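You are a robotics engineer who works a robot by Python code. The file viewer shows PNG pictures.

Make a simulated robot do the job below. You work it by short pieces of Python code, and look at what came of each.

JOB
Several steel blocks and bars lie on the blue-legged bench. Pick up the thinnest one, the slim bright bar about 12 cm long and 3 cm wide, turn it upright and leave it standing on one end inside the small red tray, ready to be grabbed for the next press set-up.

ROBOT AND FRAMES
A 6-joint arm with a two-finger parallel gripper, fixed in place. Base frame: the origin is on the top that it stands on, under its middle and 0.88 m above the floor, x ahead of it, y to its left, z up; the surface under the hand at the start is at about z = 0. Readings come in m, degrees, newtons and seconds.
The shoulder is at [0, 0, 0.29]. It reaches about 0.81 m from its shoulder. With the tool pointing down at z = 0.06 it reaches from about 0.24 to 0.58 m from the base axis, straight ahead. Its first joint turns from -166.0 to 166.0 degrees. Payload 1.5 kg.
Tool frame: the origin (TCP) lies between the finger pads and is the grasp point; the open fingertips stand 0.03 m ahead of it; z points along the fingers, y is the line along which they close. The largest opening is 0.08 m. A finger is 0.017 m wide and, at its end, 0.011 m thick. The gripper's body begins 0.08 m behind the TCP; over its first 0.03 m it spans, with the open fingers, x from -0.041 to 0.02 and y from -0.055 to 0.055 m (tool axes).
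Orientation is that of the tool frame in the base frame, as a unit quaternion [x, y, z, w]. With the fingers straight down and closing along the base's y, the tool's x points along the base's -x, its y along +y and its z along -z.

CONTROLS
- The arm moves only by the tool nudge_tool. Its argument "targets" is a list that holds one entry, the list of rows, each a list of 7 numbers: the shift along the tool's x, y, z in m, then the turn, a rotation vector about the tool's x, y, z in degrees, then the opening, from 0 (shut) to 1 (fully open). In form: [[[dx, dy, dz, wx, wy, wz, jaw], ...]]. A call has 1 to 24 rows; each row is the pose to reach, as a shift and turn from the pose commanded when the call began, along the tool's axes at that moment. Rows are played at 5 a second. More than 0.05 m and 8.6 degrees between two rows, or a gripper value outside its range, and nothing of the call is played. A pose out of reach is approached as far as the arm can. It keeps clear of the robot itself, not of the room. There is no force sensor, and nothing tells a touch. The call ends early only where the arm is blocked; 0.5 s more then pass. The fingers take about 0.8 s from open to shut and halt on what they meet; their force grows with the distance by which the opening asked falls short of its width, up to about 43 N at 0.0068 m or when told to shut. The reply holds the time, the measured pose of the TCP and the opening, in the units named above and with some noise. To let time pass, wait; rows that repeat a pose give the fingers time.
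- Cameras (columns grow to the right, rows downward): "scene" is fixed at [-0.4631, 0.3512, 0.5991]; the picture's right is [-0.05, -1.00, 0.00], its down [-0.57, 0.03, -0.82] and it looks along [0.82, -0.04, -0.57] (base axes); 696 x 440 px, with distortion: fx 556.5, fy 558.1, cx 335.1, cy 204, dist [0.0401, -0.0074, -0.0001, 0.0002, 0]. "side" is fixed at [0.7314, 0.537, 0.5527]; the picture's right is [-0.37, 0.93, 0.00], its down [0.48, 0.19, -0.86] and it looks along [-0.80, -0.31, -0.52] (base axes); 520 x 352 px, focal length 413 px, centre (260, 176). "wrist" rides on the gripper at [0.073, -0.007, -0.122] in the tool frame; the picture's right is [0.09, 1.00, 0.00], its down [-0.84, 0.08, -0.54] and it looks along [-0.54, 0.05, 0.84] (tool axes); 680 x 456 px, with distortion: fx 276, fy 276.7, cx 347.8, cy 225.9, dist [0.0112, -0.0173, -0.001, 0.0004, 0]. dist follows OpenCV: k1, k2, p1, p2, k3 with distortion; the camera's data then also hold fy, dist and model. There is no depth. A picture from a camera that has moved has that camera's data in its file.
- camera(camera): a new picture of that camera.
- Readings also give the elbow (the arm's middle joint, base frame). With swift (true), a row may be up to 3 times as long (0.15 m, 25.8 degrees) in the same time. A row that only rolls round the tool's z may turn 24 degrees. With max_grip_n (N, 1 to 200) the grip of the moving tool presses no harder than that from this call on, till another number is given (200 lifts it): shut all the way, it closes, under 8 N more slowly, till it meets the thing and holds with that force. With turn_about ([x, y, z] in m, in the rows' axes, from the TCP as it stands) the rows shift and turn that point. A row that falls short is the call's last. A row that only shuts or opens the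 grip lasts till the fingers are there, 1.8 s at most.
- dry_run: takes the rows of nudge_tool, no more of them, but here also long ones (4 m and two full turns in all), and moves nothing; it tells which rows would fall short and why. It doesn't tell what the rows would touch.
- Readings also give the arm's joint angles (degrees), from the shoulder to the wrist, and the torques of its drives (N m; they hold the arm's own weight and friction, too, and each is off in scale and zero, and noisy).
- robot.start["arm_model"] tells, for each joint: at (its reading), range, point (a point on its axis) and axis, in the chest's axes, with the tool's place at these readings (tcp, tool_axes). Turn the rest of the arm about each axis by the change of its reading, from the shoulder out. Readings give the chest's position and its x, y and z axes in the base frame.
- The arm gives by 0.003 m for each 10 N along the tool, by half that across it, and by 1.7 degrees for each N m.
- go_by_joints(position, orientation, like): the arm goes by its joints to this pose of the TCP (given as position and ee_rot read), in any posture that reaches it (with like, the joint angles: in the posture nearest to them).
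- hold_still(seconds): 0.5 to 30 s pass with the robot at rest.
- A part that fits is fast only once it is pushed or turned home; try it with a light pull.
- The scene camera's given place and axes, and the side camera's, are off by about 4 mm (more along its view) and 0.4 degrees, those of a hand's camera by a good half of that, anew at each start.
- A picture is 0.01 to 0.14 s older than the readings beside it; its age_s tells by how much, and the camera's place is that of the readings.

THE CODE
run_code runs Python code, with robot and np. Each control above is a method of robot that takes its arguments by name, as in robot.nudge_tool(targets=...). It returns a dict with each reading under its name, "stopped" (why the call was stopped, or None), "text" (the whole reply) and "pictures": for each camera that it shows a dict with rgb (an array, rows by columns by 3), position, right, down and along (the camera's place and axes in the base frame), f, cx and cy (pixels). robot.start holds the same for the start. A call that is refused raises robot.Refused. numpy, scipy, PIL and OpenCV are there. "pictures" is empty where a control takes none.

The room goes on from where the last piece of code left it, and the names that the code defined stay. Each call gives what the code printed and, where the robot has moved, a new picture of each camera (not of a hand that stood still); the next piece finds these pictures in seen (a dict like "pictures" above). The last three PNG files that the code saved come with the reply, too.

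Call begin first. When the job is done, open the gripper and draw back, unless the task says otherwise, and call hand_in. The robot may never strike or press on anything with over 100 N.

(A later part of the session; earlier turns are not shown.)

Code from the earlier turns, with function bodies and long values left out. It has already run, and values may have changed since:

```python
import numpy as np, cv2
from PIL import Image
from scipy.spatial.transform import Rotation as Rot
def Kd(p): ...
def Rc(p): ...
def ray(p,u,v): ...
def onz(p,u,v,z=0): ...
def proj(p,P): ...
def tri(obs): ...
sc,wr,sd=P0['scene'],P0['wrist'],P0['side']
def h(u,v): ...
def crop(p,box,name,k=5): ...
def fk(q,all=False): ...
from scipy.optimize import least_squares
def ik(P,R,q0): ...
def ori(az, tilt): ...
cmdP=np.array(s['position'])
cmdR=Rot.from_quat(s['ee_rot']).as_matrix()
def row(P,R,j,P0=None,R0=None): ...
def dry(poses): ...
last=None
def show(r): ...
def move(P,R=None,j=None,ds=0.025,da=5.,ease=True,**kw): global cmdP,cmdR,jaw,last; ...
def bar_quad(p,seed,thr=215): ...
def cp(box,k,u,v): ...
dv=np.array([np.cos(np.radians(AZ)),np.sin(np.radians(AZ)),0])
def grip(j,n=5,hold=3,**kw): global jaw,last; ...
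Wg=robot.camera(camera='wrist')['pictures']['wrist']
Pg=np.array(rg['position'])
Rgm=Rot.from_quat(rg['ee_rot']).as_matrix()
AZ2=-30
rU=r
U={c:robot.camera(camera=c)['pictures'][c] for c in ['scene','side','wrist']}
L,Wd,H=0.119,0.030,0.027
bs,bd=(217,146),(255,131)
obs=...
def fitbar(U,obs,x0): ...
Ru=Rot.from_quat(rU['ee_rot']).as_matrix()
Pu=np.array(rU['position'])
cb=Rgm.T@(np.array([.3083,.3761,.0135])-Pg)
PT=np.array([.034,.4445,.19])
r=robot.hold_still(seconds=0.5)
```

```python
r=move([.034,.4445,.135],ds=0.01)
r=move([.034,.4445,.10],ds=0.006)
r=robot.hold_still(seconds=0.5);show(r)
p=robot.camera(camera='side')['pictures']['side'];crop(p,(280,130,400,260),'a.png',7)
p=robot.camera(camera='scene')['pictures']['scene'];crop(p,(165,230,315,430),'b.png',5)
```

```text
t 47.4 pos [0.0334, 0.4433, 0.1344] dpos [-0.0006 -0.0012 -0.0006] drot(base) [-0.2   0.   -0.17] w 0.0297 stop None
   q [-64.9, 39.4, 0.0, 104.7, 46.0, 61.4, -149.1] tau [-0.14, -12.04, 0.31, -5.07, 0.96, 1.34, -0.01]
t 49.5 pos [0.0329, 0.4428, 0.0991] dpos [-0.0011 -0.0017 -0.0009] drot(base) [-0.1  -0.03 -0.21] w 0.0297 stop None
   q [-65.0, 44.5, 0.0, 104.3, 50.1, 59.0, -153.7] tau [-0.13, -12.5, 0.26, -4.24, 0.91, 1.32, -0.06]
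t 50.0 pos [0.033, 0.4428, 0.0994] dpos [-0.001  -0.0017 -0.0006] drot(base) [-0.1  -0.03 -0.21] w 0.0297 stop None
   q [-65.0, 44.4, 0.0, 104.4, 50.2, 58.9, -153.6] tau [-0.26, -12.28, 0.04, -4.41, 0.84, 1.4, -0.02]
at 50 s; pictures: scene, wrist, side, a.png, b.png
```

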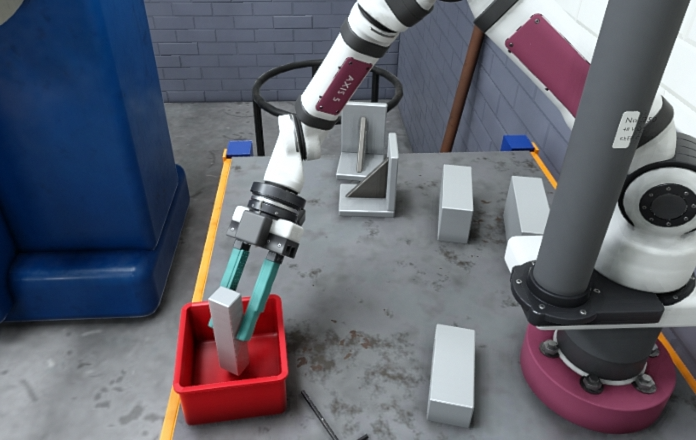

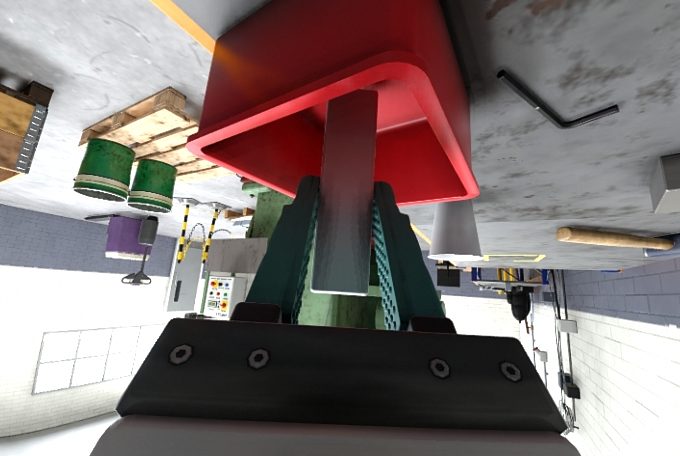

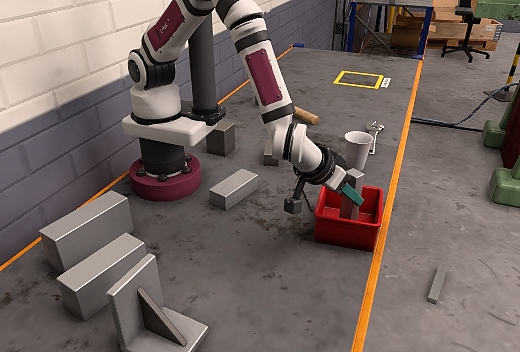

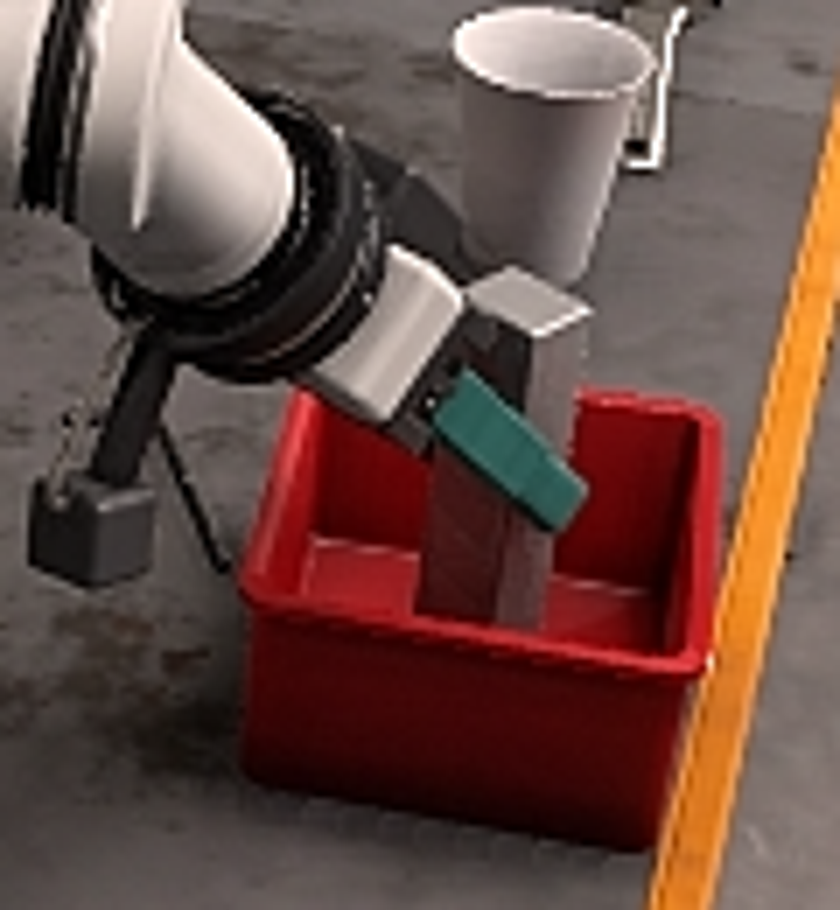

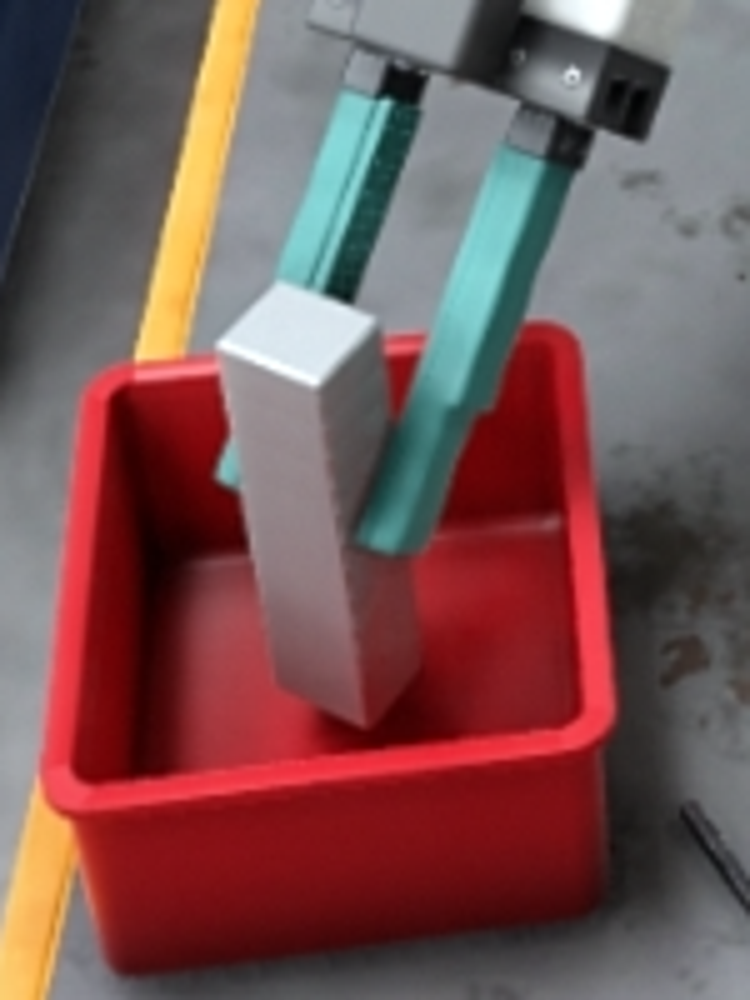

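```python
import io,contextlib
def quiet(f,*a,**k):
    with contextlib.redirect_stdout(io.StringIO()): return f(*a,**k)
log=[]
while cmdP[2]>0.0785:
    quiet(move,cmdP+[0,0,-0.0015],ds=0.002)
    r=robot.hold_still(seconds=0.5)
    t=(np.array(r['joint torques'])+last['joint torques'])/2
    log.append((cmdP[2],r['position'][2],t));print(round(cmdP[2],4),r['position'],t)
    if t[5]<0.85 or t[4]<0.45: print('contact');break
show(r)
p=robot.camera(camera='scene')['pictures']['scene'];crop(p,(165,230,315,430),'b.png',5)
```

```text
0.0985 [0.0327, 0.444, 0.0989] [ -0.675 -12.15    0.405  -4.435   0.895   1.325  -0.04 ]
0.097 [0.0327, 0.4426, 0.0964] [ -0.205 -12.275   0.325  -4.46    0.86    1.385  -0.02 ]
0.0955 [0.0323, 0.4437, 0.0957] [ -0.18  -12.29    0.46   -4.375   0.86    1.365  -0.025]
0.094 [0.0337, 0.4428, 0.0944] [ -0.22 -12.11   0.27  -4.41   0.85   1.38  -0.05]
0.0925 [0.033, 0.4439, 0.0919] [ -0.53  -12.555   0.27   -4.06    0.83    1.4    -0.015]
0.091 [0.0318, 0.4419, 0.0909] [ -0.11  -12.33    0.285  -4.235   0.83    1.41   -0.03 ]
0.0895 [0.0322, 0.4426, 0.0885] [ -0.455 -12.65    0.33   -4.31    0.87    1.375  -0.035]
0.088 [0.0325, 0.4438, 0.088] [ -0.455 -12.345   0.43   -4.445   0.85    1.405  -0.04 ]
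0.0865 [0.034, 0.4421, 0.0856] [ -0.13  -12.585   0.295  -4.16    0.775   1.355  -0.025]
0.085 [0.0322, 0.4436, 0.0843] [ -0.35  -12.095   0.38   -3.96    0.67    1.205   0.005]
0.0835 [0.0322, 0.4435, 0.0842] [-0.03  -9.625  0.37  -3.395  0.5    0.725 -0.045]
contact
t 62.9 pos [0.0322, 0.4435, 0.0842] dpos [-0.0018 -0.001   0.0007] drot(base) [ 0.07  0.04 -0.14] w 0.0297 stop None
   q [-64.8, 46.6, 0.0, 104.3, 52.1, 58.0, -156.1] tau [0.09, -9.61, 0.44, -3.23, 0.37, 0.61, -0.02]
at 63 s; pictures: scene, wrist, side, b.png
```

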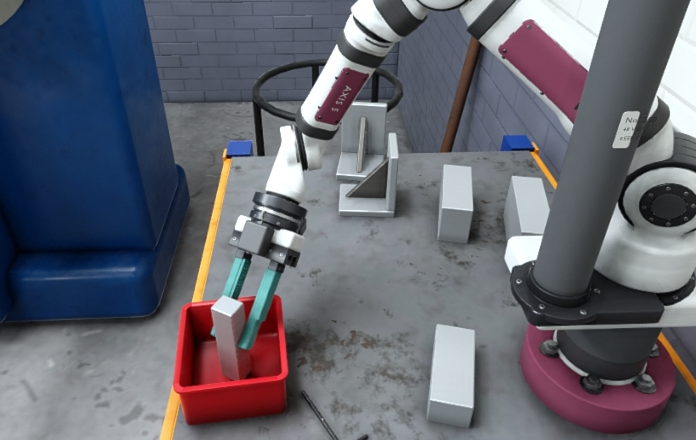

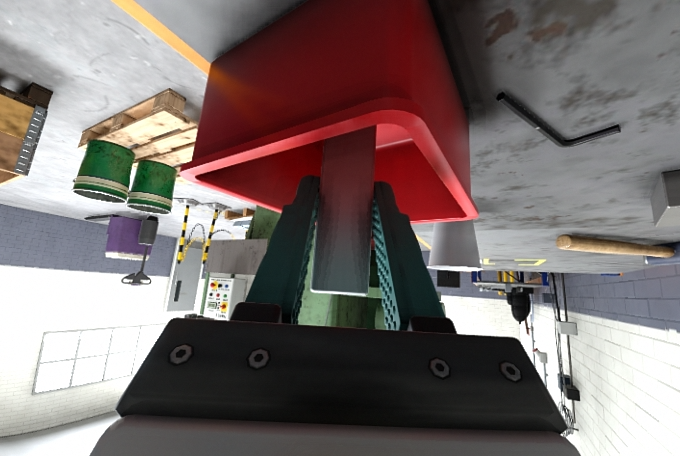

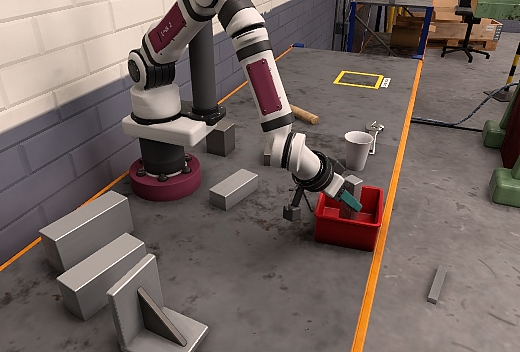

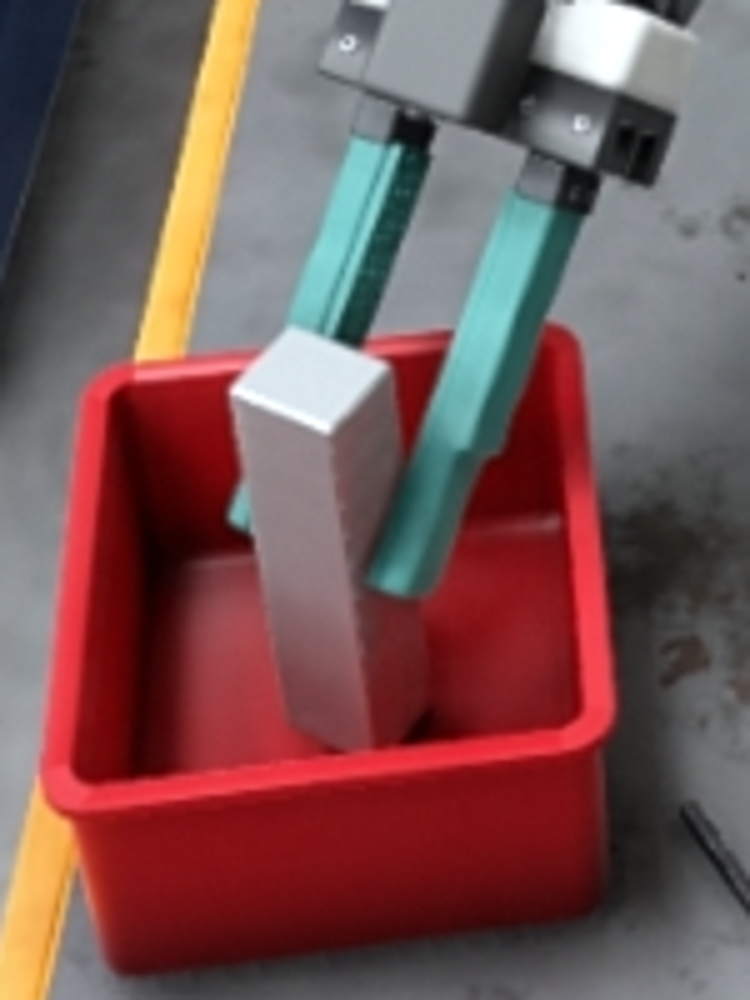

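```python
r=grip(0.28,1,1)
r=grip(0.44,4,2)
r=grip(0.70,5,2)
r=robot.hold_still(seconds=1.5);show(r)
p=robot.camera(camera='scene')['pictures']['scene'];crop(p,(165,230,315,430),'b.png',5)
```

```text
t 63.5 pos [0.0322, 0.4435, 0.0842] dpos [-0.0018 -0.001   0.0007] drot(base) [ 0.07  0.04 -0.14] w 0.0297 stop None
   q [-64.8, 46.6, 0.0, 104.3, 52.1, 58.0, -156.1] tau [-0.03, -9.55, 0.38, -3.13, 0.28, 0.5, 0.0]
t 65.1 pos [0.032, 0.4432, 0.082] dpos [-0.002  -0.0013 -0.0015] drot(base) [ 0.07  0.04 -0.14] w 0.035 stop None
   q [-64.8, 46.9, 0.0, 104.3, 52.4, 57.8, -156.3] tau [-0.04, -9.73, 0.32, -2.89, 0.2, 0.49, -0.03]
t 66.9 pos [0.032, 0.4432, 0.0818] dpos [-0.002  -0.0013 -0.0017] drot(base) [ 0.07  0.04 -0.14] w 0.0563 stop None
   q [-64.8, 47.0, 0.0, 104.2, 52.4, 57.8, -156.4] tau [-0.13, -9.67, 0.26, -3.15, 0.17, 0.48, -0.03]
t 68.4 pos [0.032, 0.4432, 0.0818] dpos [-0.002  -0.0013 -0.0017] drot(base) [ 0.07  0.04 -0.14] w 0.0563 stop None
   q [-64.8, 47.0, 0.0, 104.2, 52.4, 57.8, -156.4] tau [-0.04, -9.63, 0.53, -2.79, 0.24, 0.44, -0.03]
at 68 s; pictures: scene, wrist, side, b.png
```

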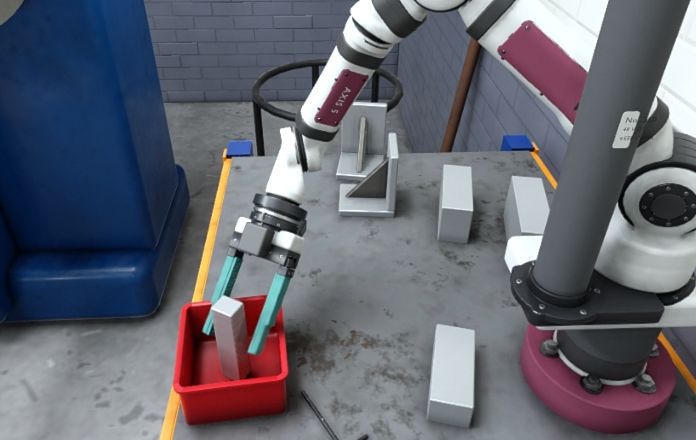

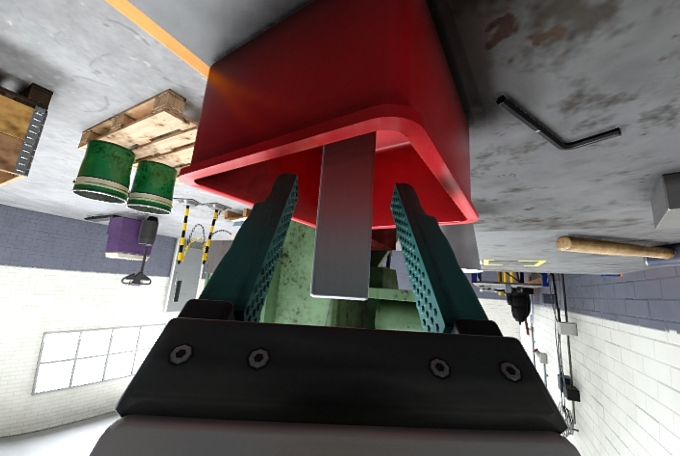

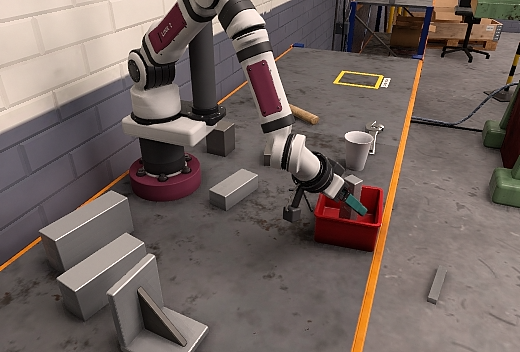

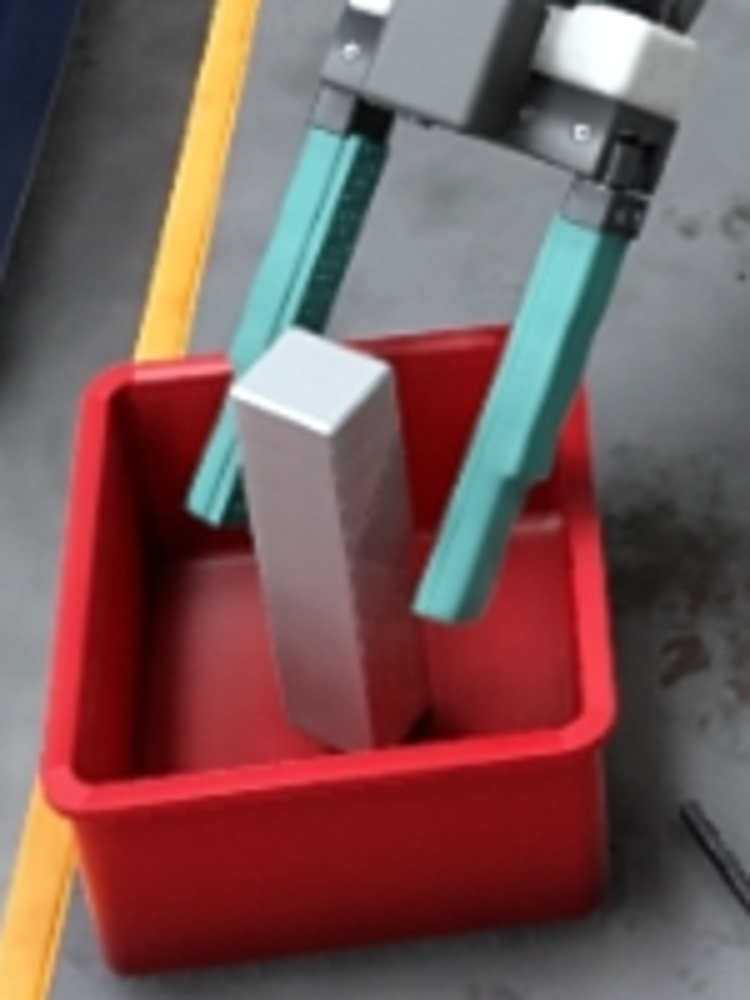

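```python
r=move(cmdP-cmdR[:,2]*0.11,ds=0.01)
r=move([.19,.37,.25],j=1.0,ds=0.02)
r=robot.hold_still(seconds=5);show(r)
F={c:robot.camera(camera=c)['pictures'][c] for c in ['scene','side','wrist']}
crop(F['scene'],(165,270,315,430),'a.png',6);crop(F['side'],(295,145,405,260),'b.png',8)
o=np.vstack([np.hstack([sc['rgb'],F['scene']['rgb']]),np.pad(np.hstack([sd['rgb'],F['side']['rgb']]),((0,0),(0,352),(0,0)))]);Image.fromarray(o).save('c.png')
```

```text
t 72.2 pos [0.0985, 0.403, 0.1606] dpos [-0.0029 -0.0026 -0.0007] drot(base) [ 0.07  0.04 -0.14] w 0.0563 stop None
   q [-53.8, 35.7, 0.0, 104.7, 34.6, 70.7, -152.6] tau [-0.08, -9.07, 0.3, -3.87, 0.24, 0.53, -0.01]
t 74.7 pos [0.1885, 0.3673, 0.2479] dpos [-0.0015 -0.0027 -0.0021] drot(base) [ 0.12 -0.13  0.08] w 0.0784 stop None
   q [-41.4, 31.2, 0.0, 91.0, 14.7, 94.6, -153.9] tau [-0.24, -8.47, 0.25, -4.4, 0.44, 0.52, -0.08]
t 79.7 pos [0.1883, 0.3676, 0.2478] dpos [-0.0017 -0.0024 -0.0022] drot(base) [ 0.12 -0.13  0.08] w 0.0784 stop None
   q [-41.5, 31.3, 0.0, 91.0, 14.7, 94.6, -153.9] tau [-0.24, -8.88, 0.38, -4.08, 0.41, 0.48, -0.08]
at 80 s; pictures: scene, wrist, side, a.png, b.png, c.png
```

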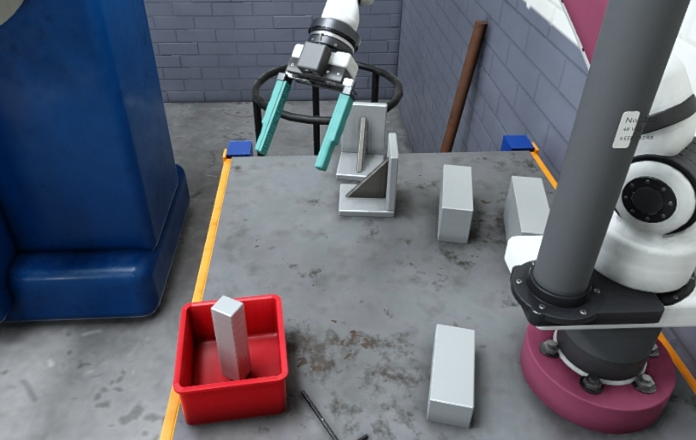

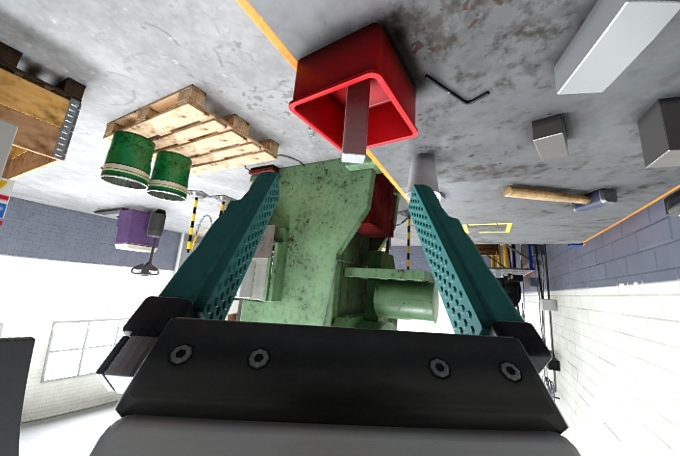

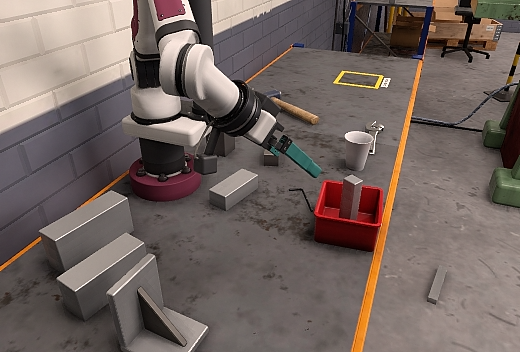

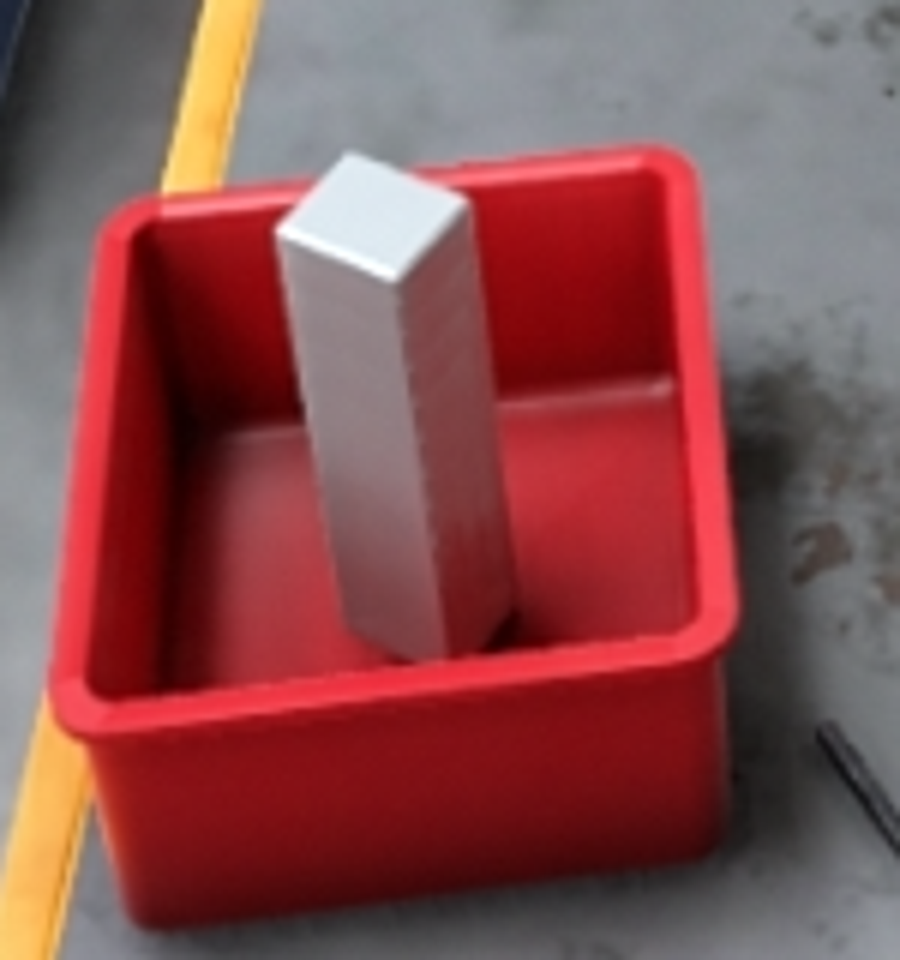

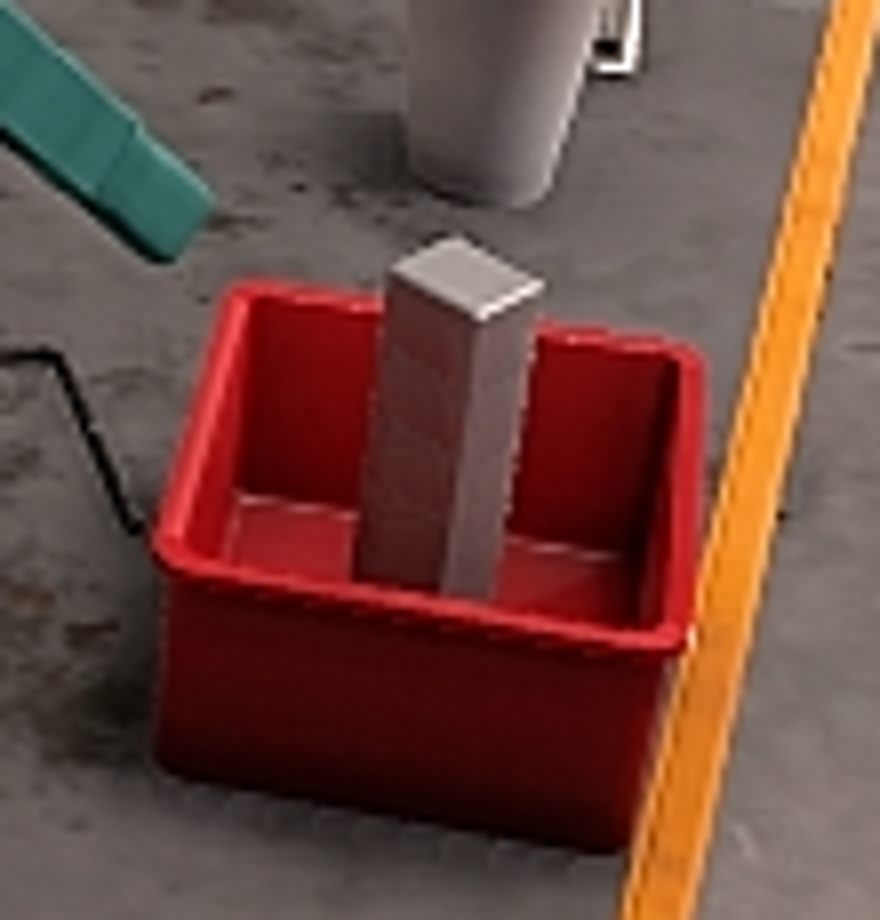

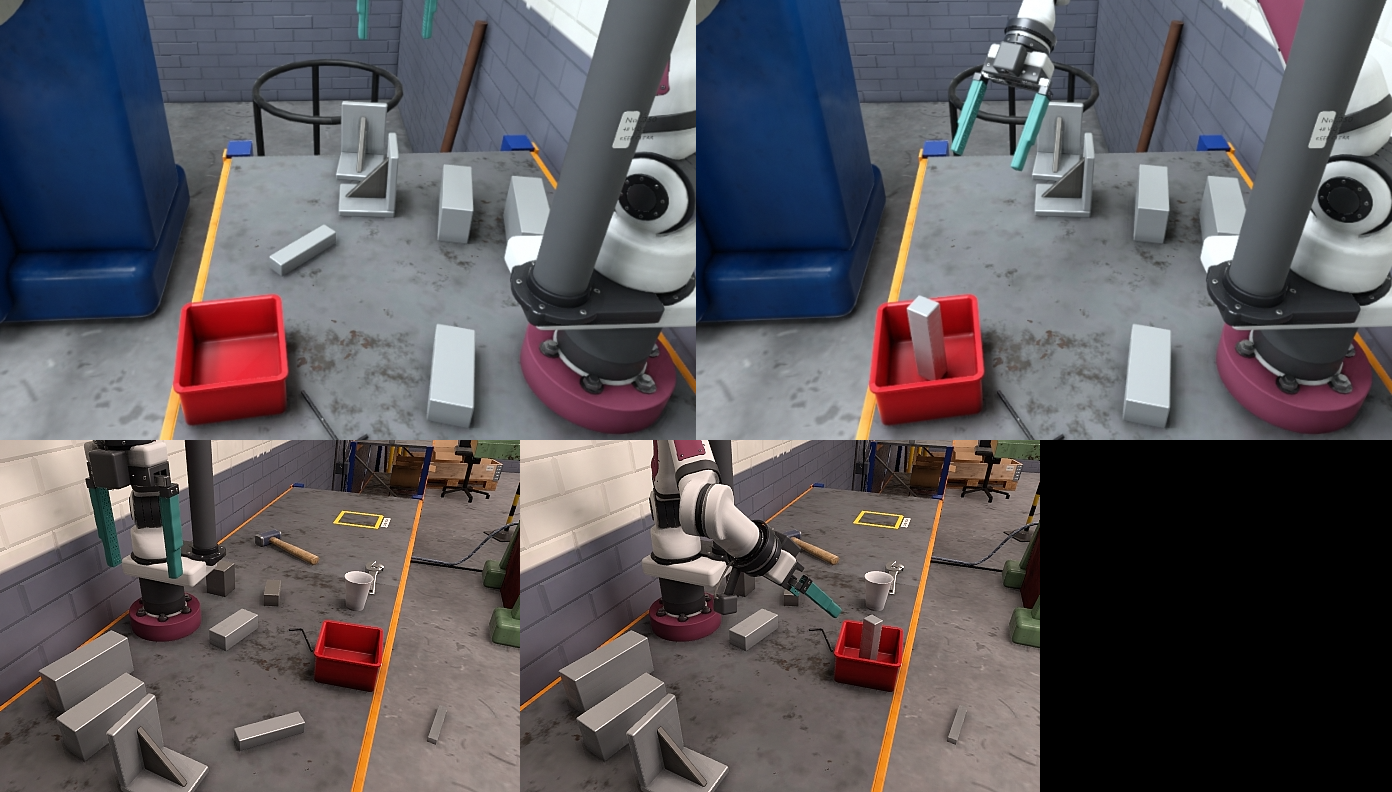

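Request:
hand_in()

```text
Handed in.
```

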